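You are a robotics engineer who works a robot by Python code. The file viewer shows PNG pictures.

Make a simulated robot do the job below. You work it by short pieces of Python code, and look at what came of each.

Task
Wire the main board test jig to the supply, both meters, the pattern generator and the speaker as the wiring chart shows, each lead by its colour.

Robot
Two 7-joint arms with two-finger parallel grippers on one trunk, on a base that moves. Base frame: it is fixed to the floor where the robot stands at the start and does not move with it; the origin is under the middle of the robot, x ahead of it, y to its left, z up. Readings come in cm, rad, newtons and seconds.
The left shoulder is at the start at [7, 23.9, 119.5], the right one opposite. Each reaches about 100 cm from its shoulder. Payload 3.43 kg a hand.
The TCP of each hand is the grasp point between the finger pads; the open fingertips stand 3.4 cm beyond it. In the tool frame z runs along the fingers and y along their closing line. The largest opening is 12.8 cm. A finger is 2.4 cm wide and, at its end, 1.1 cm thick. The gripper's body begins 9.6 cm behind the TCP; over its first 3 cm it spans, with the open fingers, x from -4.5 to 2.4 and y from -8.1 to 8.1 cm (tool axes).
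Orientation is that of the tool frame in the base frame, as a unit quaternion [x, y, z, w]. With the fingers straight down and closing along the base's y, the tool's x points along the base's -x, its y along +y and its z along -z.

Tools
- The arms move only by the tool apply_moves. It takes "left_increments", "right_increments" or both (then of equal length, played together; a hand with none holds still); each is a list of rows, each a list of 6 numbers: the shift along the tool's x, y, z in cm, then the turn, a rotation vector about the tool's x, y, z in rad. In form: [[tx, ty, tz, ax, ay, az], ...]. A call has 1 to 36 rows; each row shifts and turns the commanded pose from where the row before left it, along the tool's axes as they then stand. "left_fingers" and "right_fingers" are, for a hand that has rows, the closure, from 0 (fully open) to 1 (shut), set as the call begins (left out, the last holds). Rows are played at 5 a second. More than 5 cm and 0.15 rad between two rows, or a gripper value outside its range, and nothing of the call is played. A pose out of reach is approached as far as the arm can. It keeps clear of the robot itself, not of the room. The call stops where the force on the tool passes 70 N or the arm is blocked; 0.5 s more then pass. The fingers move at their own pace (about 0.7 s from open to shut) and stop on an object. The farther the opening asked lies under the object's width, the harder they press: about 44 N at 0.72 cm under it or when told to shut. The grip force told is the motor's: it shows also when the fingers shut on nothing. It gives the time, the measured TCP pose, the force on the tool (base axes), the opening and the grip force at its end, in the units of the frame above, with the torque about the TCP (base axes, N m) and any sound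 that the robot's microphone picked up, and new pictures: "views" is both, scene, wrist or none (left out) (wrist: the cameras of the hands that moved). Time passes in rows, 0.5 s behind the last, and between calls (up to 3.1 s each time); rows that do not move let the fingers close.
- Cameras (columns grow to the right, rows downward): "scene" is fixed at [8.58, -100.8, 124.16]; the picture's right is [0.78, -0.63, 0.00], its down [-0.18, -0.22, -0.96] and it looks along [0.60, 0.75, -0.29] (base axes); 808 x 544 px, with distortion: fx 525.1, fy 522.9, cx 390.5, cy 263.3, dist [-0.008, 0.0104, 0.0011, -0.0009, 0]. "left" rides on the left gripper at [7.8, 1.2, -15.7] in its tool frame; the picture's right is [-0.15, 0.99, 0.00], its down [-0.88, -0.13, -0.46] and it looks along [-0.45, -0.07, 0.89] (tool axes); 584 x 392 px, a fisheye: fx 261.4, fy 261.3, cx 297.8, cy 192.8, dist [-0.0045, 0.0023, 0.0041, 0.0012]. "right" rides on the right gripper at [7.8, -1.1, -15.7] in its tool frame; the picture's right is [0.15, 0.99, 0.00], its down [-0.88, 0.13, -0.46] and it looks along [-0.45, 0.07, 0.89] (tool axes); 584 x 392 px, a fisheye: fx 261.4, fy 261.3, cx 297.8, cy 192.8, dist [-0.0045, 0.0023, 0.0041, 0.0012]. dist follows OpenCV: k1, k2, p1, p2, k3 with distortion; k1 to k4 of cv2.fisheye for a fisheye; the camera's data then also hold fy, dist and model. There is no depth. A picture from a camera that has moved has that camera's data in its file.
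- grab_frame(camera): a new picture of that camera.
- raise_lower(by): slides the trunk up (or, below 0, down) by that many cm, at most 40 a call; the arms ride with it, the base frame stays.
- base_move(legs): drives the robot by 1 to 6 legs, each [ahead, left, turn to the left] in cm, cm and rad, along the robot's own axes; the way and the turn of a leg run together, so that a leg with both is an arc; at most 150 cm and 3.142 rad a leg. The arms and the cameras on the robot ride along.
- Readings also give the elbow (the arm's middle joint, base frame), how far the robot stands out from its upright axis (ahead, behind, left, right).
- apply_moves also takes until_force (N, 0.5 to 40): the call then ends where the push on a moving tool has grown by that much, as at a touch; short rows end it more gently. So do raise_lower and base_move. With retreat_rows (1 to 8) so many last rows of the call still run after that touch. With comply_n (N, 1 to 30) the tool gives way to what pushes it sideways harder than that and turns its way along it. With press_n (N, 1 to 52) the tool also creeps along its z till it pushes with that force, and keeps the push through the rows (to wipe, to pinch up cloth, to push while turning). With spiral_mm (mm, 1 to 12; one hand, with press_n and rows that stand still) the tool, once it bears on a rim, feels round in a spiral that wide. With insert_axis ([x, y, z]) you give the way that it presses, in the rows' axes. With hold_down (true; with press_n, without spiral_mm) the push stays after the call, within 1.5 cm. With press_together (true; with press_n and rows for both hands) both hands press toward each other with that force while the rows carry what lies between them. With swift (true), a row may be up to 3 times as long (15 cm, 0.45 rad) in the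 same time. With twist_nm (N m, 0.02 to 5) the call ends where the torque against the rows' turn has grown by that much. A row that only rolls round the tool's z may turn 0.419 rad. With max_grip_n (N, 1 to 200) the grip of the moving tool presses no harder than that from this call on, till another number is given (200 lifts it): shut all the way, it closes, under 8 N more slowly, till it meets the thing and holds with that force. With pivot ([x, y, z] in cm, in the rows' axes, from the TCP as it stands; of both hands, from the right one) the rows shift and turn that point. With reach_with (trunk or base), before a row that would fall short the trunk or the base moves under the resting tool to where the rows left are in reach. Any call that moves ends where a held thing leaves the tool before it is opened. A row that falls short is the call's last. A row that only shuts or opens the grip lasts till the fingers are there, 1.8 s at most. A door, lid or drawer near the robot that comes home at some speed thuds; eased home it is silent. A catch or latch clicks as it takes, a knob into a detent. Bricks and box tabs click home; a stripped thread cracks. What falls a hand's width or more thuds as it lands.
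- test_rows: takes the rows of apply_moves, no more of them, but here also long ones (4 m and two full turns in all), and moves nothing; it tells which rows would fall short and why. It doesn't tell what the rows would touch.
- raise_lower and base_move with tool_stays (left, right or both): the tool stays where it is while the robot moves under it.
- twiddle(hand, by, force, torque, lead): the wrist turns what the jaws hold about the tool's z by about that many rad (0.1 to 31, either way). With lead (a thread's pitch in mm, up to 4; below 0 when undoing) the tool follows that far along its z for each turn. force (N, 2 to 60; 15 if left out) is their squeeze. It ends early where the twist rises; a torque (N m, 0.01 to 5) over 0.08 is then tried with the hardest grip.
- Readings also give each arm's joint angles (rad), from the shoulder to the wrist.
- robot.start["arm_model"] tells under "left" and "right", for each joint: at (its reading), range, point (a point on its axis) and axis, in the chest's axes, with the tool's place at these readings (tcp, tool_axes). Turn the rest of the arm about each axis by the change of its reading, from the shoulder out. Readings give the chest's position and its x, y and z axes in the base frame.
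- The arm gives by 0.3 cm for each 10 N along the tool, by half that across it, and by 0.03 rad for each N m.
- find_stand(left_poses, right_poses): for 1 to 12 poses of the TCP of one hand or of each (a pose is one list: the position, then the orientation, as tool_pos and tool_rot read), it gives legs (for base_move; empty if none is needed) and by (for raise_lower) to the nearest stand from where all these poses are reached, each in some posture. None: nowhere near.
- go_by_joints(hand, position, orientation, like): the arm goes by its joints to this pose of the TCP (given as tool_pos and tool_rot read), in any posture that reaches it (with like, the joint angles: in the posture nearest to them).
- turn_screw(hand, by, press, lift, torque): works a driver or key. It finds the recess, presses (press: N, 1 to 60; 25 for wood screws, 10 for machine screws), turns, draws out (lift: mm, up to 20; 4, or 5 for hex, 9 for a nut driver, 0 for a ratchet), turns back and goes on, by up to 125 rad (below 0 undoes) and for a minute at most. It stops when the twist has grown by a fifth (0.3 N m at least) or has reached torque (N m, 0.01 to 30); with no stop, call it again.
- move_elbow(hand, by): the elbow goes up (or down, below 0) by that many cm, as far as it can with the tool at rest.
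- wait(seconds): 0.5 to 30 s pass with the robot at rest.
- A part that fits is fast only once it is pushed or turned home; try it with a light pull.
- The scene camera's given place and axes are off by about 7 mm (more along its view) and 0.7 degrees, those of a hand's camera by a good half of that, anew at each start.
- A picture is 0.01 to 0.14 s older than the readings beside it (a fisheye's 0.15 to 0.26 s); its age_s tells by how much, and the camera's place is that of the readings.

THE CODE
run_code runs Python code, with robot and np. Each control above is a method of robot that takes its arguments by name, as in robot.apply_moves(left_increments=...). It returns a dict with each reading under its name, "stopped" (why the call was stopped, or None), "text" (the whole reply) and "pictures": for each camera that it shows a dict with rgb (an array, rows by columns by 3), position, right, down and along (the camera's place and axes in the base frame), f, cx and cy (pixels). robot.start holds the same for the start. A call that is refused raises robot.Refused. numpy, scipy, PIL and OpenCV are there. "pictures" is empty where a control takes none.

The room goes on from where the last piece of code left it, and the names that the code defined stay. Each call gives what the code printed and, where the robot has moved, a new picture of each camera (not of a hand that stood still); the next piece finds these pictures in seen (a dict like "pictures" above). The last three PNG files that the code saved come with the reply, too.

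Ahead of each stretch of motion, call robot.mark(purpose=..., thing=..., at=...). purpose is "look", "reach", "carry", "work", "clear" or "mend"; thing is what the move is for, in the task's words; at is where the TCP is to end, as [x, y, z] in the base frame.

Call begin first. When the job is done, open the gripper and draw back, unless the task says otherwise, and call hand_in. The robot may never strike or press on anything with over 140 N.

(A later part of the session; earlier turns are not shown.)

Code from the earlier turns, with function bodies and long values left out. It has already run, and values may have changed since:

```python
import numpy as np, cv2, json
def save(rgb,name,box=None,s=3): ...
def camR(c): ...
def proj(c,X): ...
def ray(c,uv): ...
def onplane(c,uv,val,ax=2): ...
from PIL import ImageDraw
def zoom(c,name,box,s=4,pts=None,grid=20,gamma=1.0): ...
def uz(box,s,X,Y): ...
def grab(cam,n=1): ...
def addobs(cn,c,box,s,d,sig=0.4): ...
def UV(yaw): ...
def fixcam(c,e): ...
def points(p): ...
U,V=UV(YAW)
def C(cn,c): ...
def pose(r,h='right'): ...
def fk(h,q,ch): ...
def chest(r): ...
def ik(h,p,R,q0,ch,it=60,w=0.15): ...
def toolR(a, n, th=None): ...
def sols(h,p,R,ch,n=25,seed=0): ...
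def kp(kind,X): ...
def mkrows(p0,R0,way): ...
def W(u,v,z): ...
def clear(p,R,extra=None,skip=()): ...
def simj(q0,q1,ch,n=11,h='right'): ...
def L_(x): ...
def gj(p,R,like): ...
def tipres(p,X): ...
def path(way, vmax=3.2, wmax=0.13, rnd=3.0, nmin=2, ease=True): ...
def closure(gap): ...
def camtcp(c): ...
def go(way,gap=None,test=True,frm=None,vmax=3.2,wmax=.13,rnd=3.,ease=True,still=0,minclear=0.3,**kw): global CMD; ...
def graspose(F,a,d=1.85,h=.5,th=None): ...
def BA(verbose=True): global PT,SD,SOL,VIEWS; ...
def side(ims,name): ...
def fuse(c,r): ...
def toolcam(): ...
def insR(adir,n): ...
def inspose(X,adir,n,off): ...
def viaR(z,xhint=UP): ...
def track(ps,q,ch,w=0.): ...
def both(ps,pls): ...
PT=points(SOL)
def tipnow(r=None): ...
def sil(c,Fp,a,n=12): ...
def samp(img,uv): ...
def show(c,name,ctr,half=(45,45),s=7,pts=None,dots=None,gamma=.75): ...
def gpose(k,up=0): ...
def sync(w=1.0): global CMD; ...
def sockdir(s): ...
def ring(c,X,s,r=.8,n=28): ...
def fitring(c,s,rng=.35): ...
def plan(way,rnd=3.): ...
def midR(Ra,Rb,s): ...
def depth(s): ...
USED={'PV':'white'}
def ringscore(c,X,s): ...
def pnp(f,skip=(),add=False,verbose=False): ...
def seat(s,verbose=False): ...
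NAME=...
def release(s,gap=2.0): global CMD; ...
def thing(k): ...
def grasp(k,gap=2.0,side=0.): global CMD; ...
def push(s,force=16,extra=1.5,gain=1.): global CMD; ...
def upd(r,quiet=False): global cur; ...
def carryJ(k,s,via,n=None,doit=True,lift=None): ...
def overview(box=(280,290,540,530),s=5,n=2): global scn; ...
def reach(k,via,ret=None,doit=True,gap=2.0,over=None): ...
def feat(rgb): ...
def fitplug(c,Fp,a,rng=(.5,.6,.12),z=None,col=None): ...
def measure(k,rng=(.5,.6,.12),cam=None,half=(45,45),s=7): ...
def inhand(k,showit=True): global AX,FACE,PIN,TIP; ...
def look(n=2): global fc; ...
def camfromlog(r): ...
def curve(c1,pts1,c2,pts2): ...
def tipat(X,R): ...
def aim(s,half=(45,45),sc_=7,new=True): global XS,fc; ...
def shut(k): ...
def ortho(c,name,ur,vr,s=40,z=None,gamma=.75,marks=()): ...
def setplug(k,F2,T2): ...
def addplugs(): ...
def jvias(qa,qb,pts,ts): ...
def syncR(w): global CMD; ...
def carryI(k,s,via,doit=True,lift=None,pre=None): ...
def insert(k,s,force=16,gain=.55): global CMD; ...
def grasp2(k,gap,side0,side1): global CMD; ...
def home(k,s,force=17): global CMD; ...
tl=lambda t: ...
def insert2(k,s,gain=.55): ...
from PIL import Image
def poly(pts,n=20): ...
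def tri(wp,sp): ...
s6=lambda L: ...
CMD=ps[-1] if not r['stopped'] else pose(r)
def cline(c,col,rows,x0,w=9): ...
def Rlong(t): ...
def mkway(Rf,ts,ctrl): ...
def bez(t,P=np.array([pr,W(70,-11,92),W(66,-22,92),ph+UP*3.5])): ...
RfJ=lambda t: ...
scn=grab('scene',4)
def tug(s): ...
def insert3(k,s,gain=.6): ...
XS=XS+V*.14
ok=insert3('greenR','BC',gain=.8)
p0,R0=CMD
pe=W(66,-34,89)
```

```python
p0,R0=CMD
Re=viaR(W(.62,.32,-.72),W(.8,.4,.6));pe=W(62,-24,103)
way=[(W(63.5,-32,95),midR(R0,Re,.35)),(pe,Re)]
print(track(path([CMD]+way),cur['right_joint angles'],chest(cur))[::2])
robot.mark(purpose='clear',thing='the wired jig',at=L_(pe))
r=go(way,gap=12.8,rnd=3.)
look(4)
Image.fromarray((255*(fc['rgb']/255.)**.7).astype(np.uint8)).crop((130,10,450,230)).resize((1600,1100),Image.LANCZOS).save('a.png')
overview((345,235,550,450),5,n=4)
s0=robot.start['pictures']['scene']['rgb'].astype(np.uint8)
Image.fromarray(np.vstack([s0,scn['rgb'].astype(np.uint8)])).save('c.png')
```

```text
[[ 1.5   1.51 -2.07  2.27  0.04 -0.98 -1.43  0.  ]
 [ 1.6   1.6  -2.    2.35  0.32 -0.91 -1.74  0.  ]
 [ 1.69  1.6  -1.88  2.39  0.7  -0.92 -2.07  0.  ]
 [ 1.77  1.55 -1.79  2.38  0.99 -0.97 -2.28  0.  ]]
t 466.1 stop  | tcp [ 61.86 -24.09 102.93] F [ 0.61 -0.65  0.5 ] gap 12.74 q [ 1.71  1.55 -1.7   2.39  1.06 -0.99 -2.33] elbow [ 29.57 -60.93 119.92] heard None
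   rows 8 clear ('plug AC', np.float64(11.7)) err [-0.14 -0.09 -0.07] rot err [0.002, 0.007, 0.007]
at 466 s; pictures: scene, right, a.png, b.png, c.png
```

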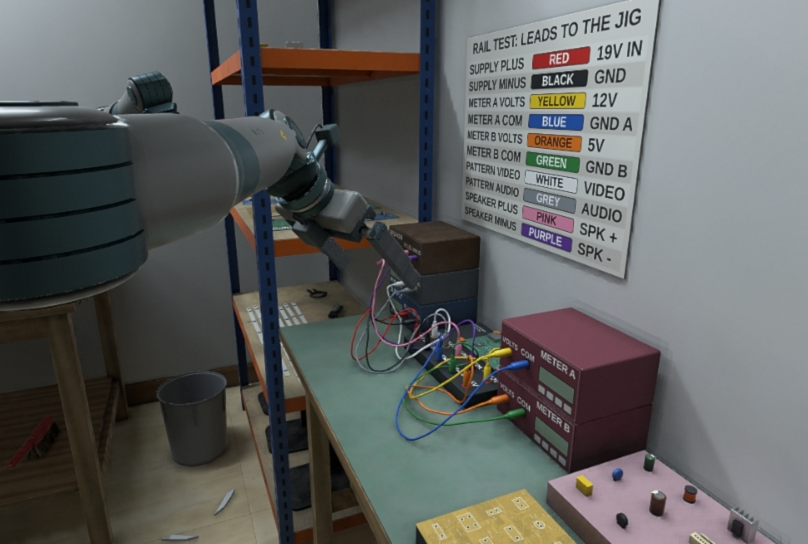

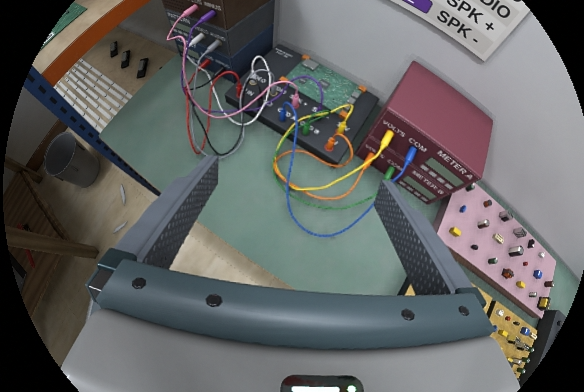

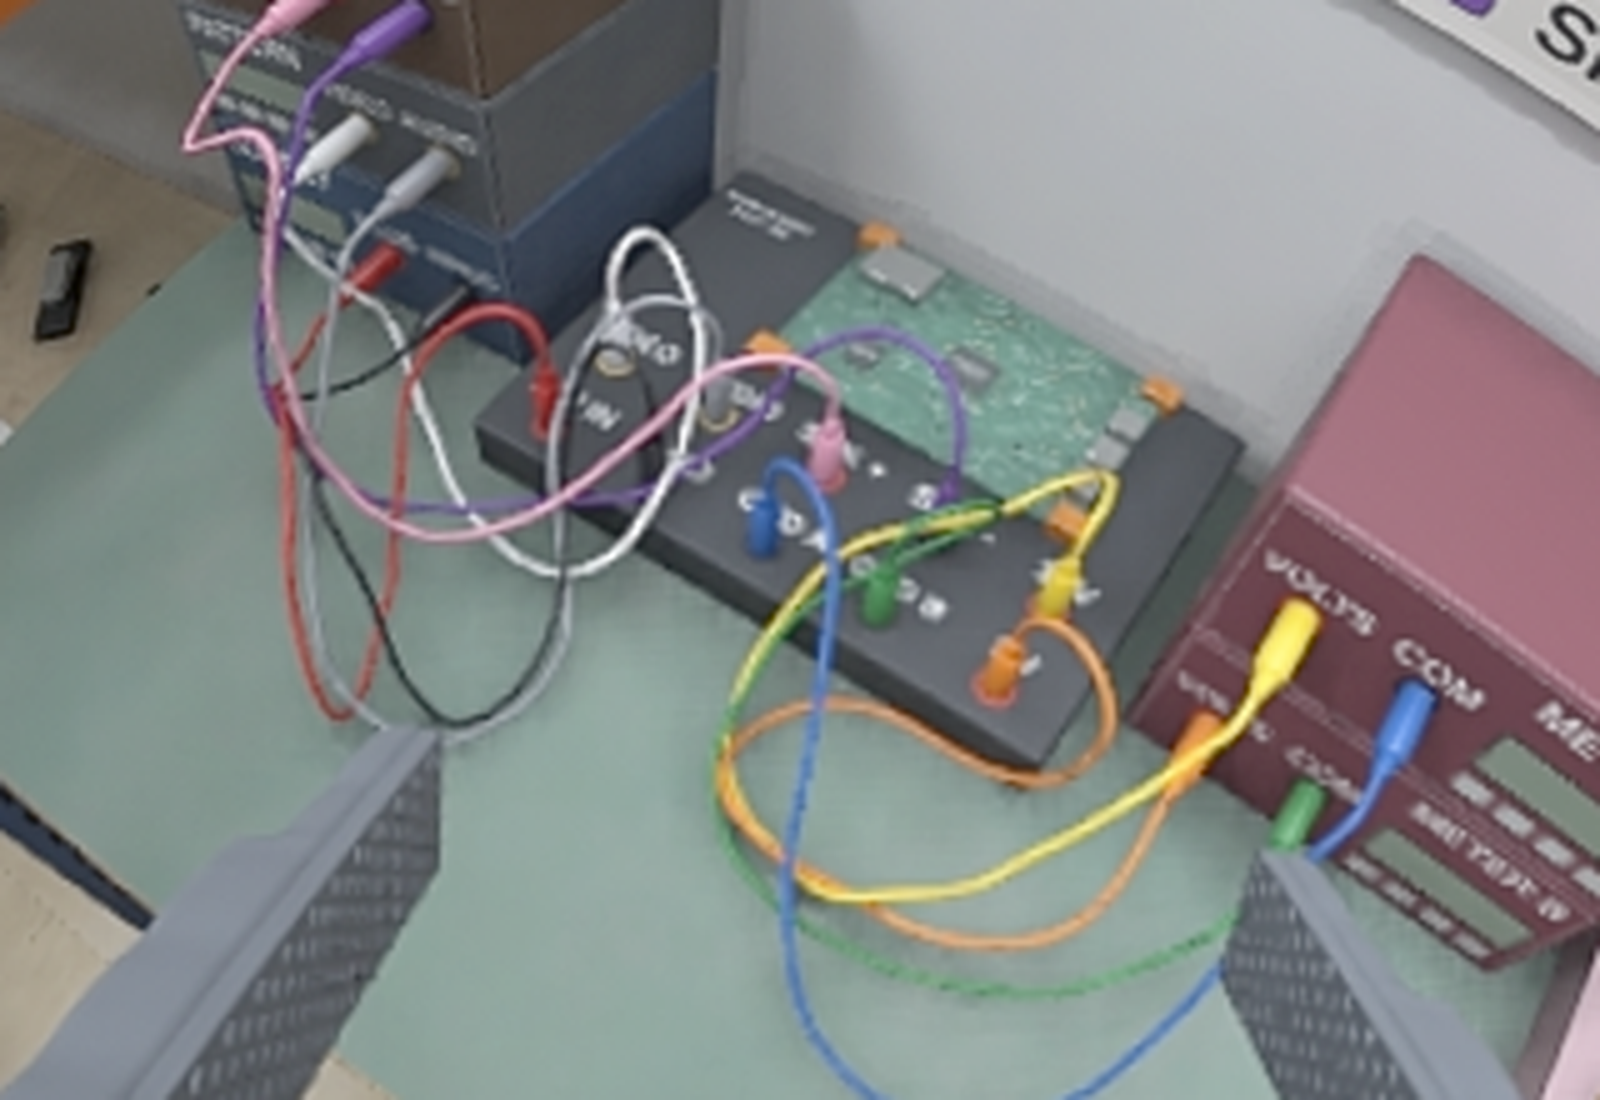

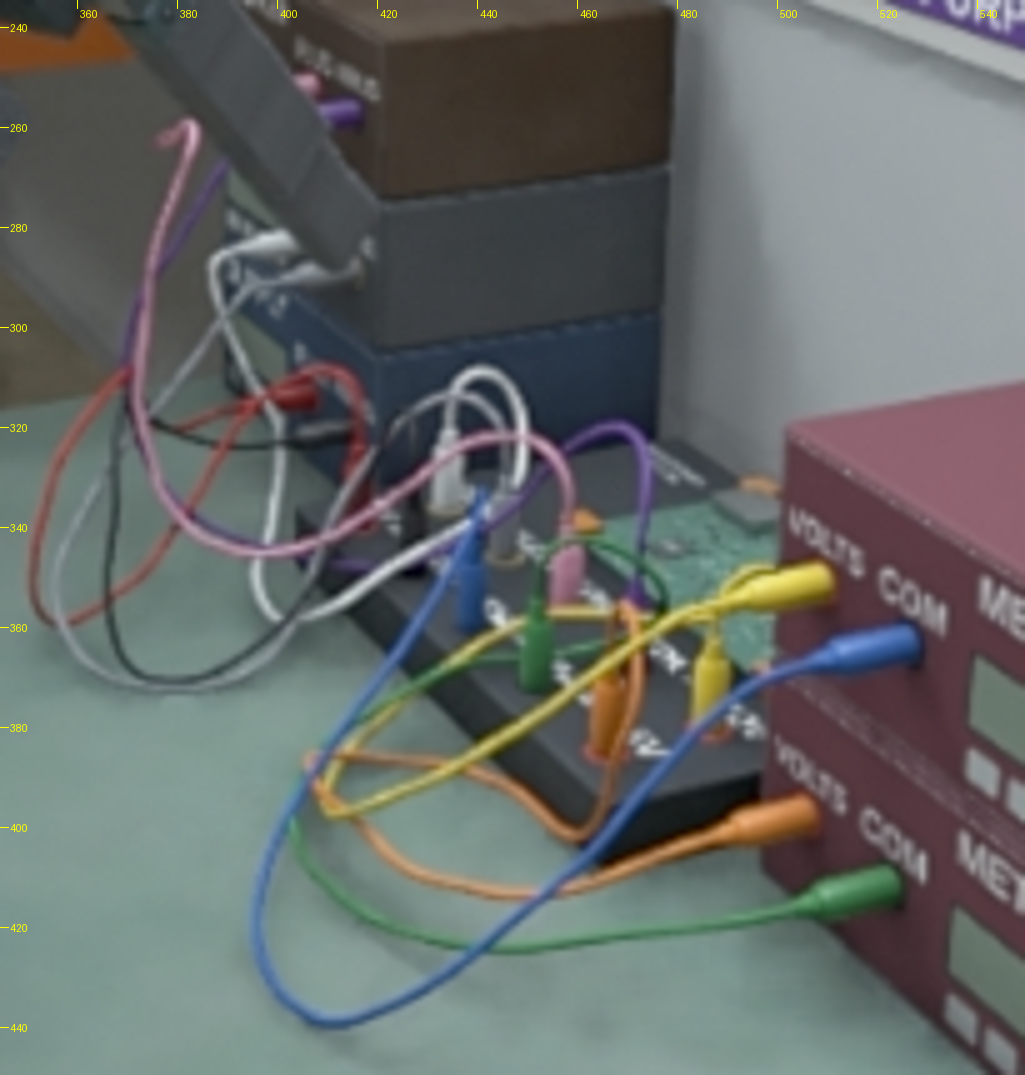

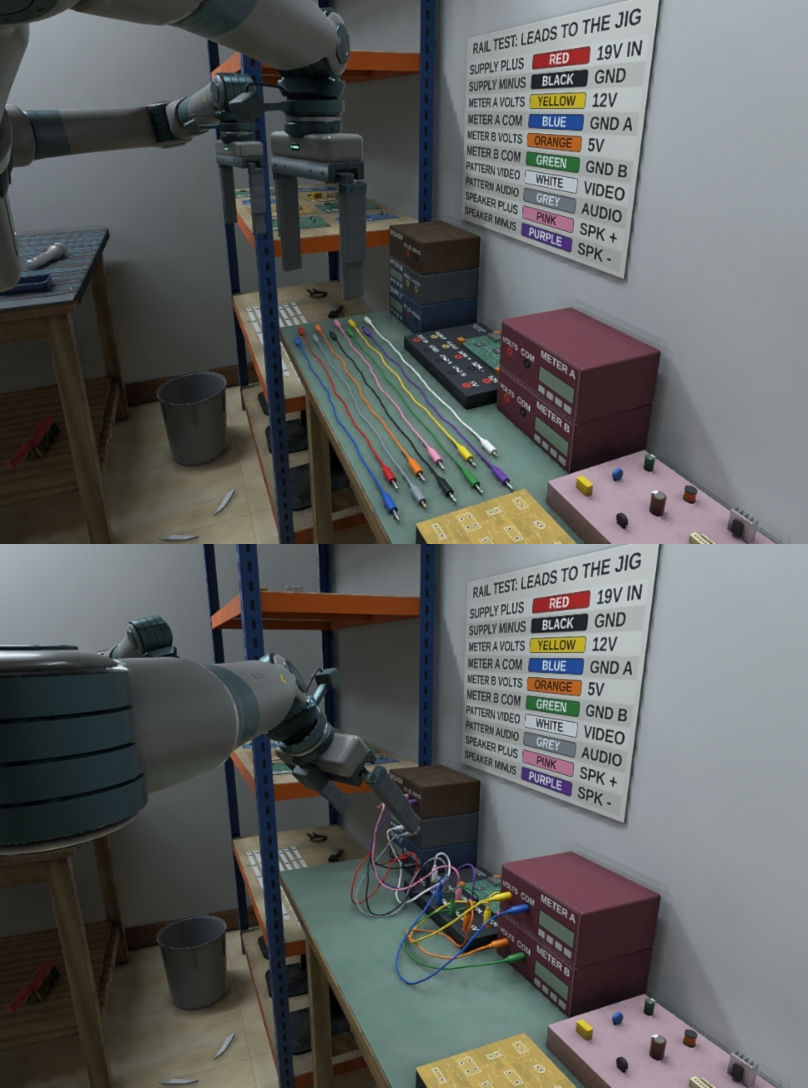

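```python
scn=grab('scene',6);cs=C('scene',scn);look(6);cw=C('right',fc)
def mont(c,name,h=16,s=9):
    tiles=[]
    for sname in USED:
        d=sockdir(sname);X=PT[sname];uv=proj(c,[X-d*1.4])[0];x0,y0=int(uv[0])-h,int(uv[1])-h
        im=Image.fromarray((255*(c['rgb']/255.)**.6).astype(np.uint8)).crop((x0,y0,x0+2*h,y0+2*h)).resize((2*h*s,2*h*s),Image.BICUBIC);dr=ImageDraw.Draw(im)
        for u,v in sil(c,X,d)[0]:
            a,b=(u-x0+.5)*s,(v-y0+.5)*s;dr.ellipse([a-1,b-1,a+1,b+1],fill=(0,255,255))
        dr.text((3,3),sname+' '+USED[sname],fill=(255,255,0));tiles.append(np.array(im))
    Image.fromarray(np.vstack([np.hstack(tiles[i:i+5]) for i in range(0,20,5)])).save(name)
print(len(USED),USED);mont(cs,'a.png');mont(cw,'b.png')
```

```text
20 {'PV': 'white', 'SPK-': 'purple', 'VID': 'white', '12V': 'yellow', 'AUD': 'grey', 'GND': 'black', 'SPK+': 'pink', '19V': 'red', 'SP': 'red', 'SM': 'black', 'PA': 'grey', 'KP': 'pink', 'KM': 'purple', '5V': 'orange', 'GNDB': 'green', 'GNDA': 'blue', 'BV': 'orange', 'AV': 'yellow', 'AC': 'blue', 'BC': 'green'}
at 466 s; pictures: a.png, b.png
```

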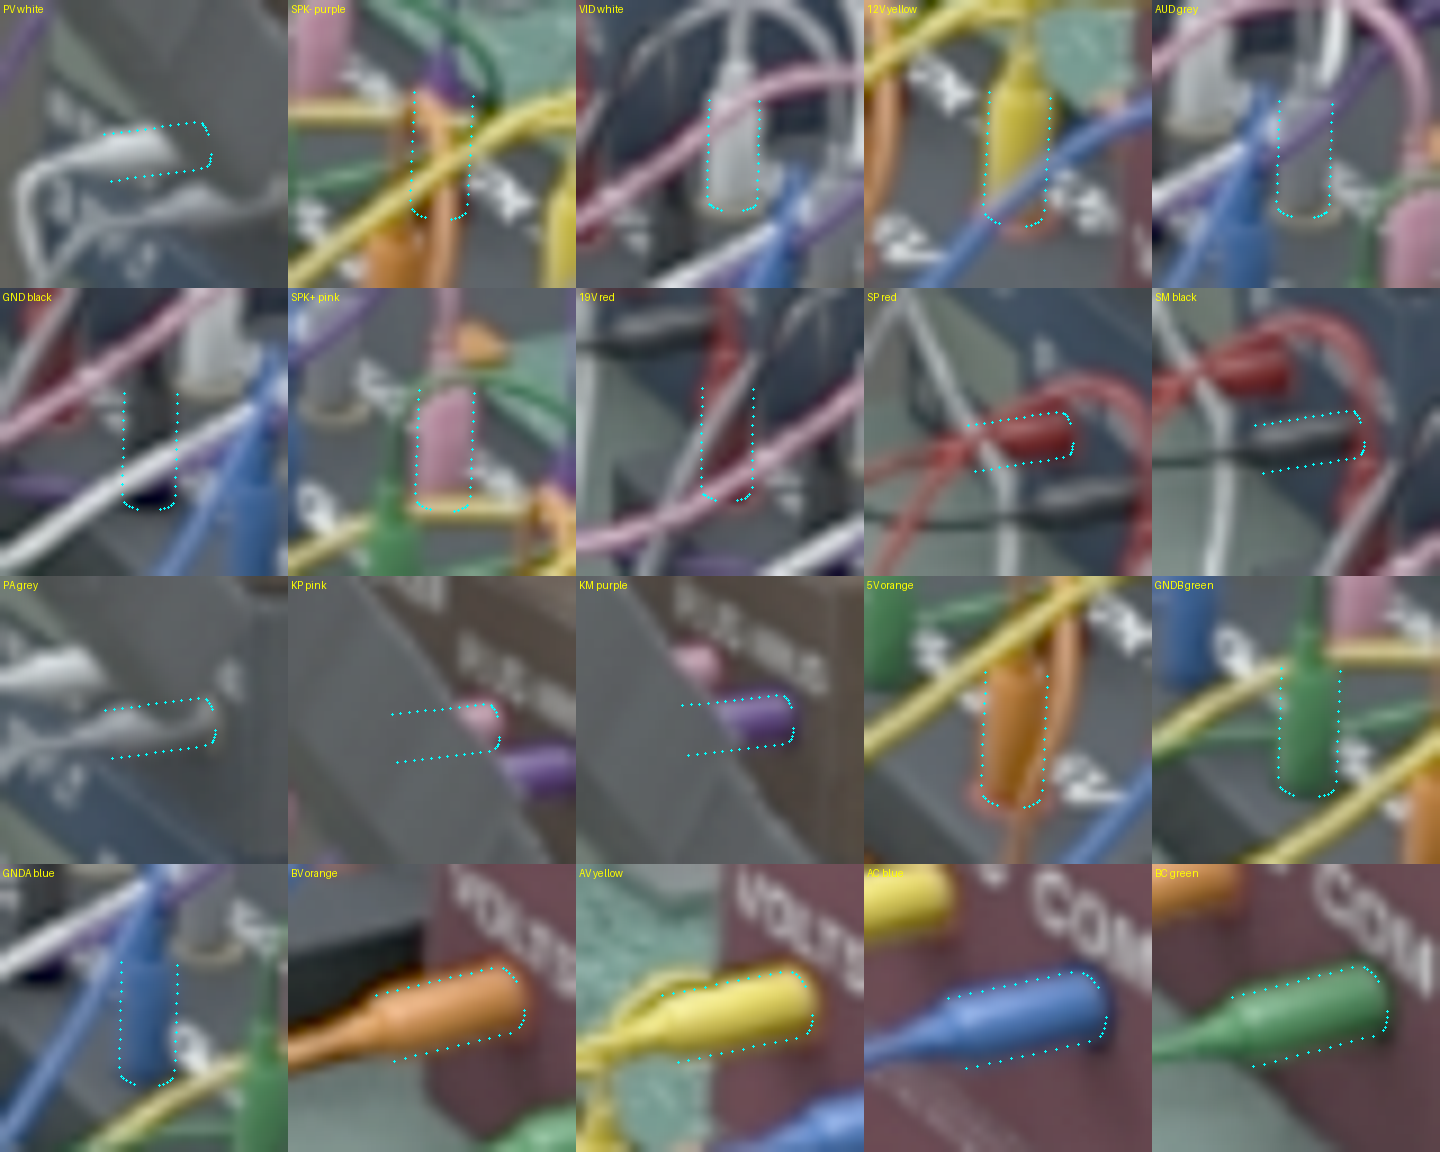

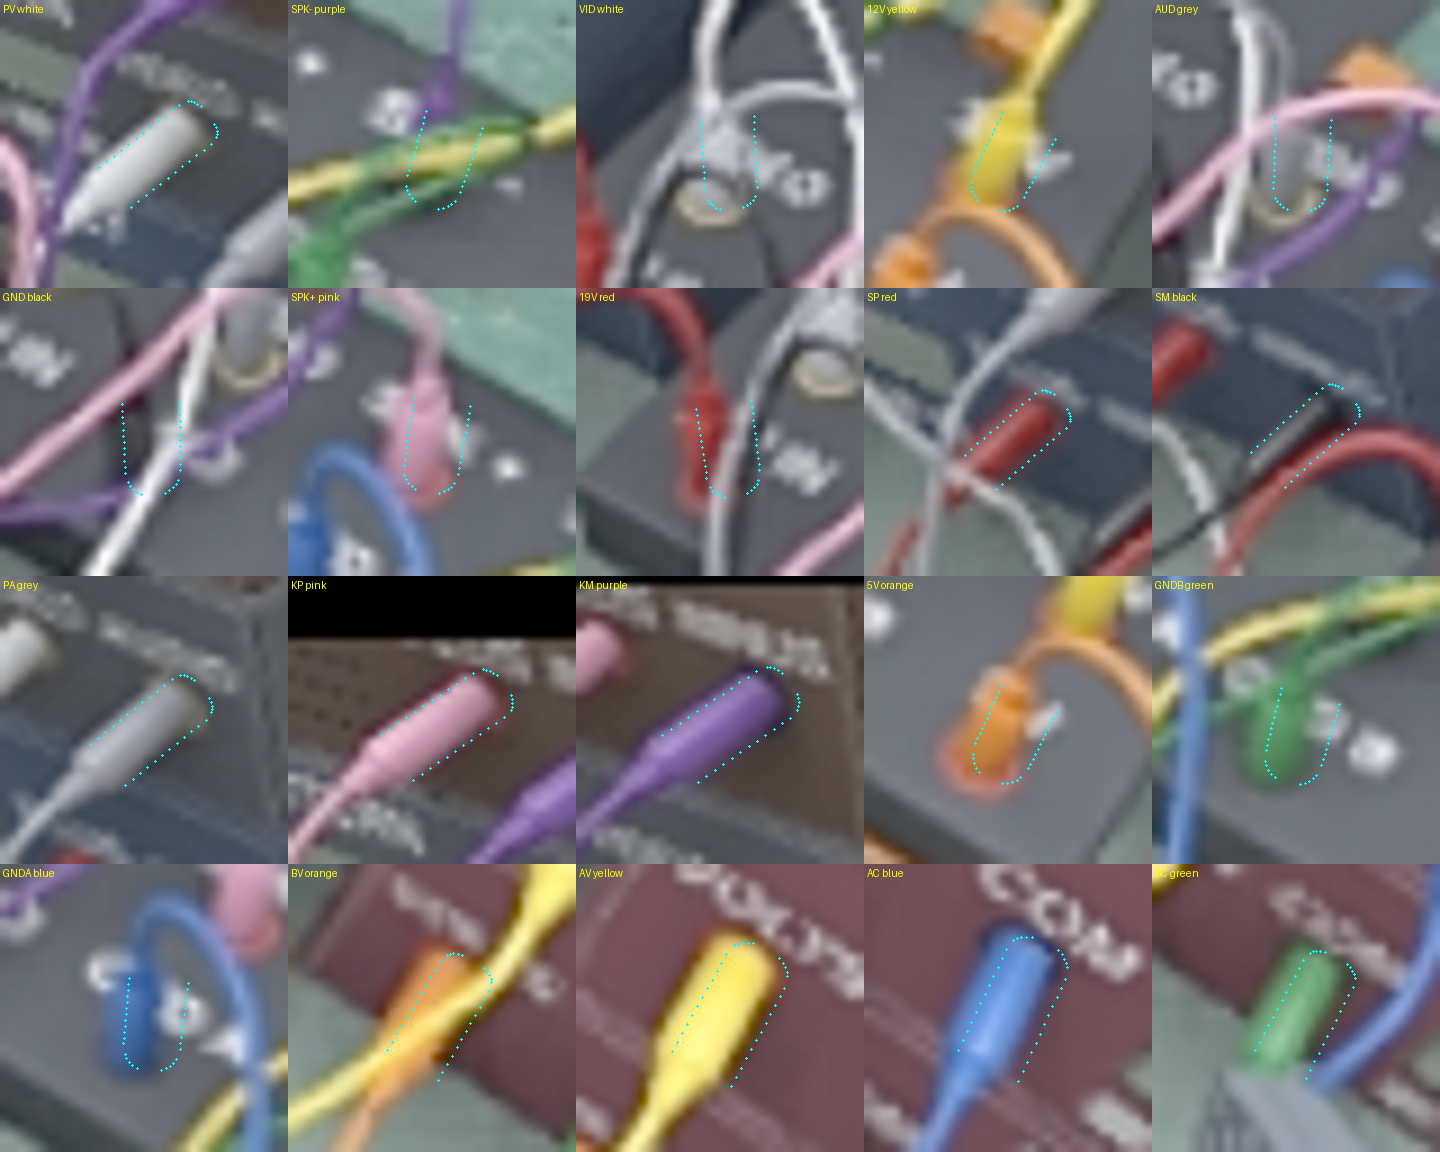

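Request:
hand_in()

```text
Handed in.
```

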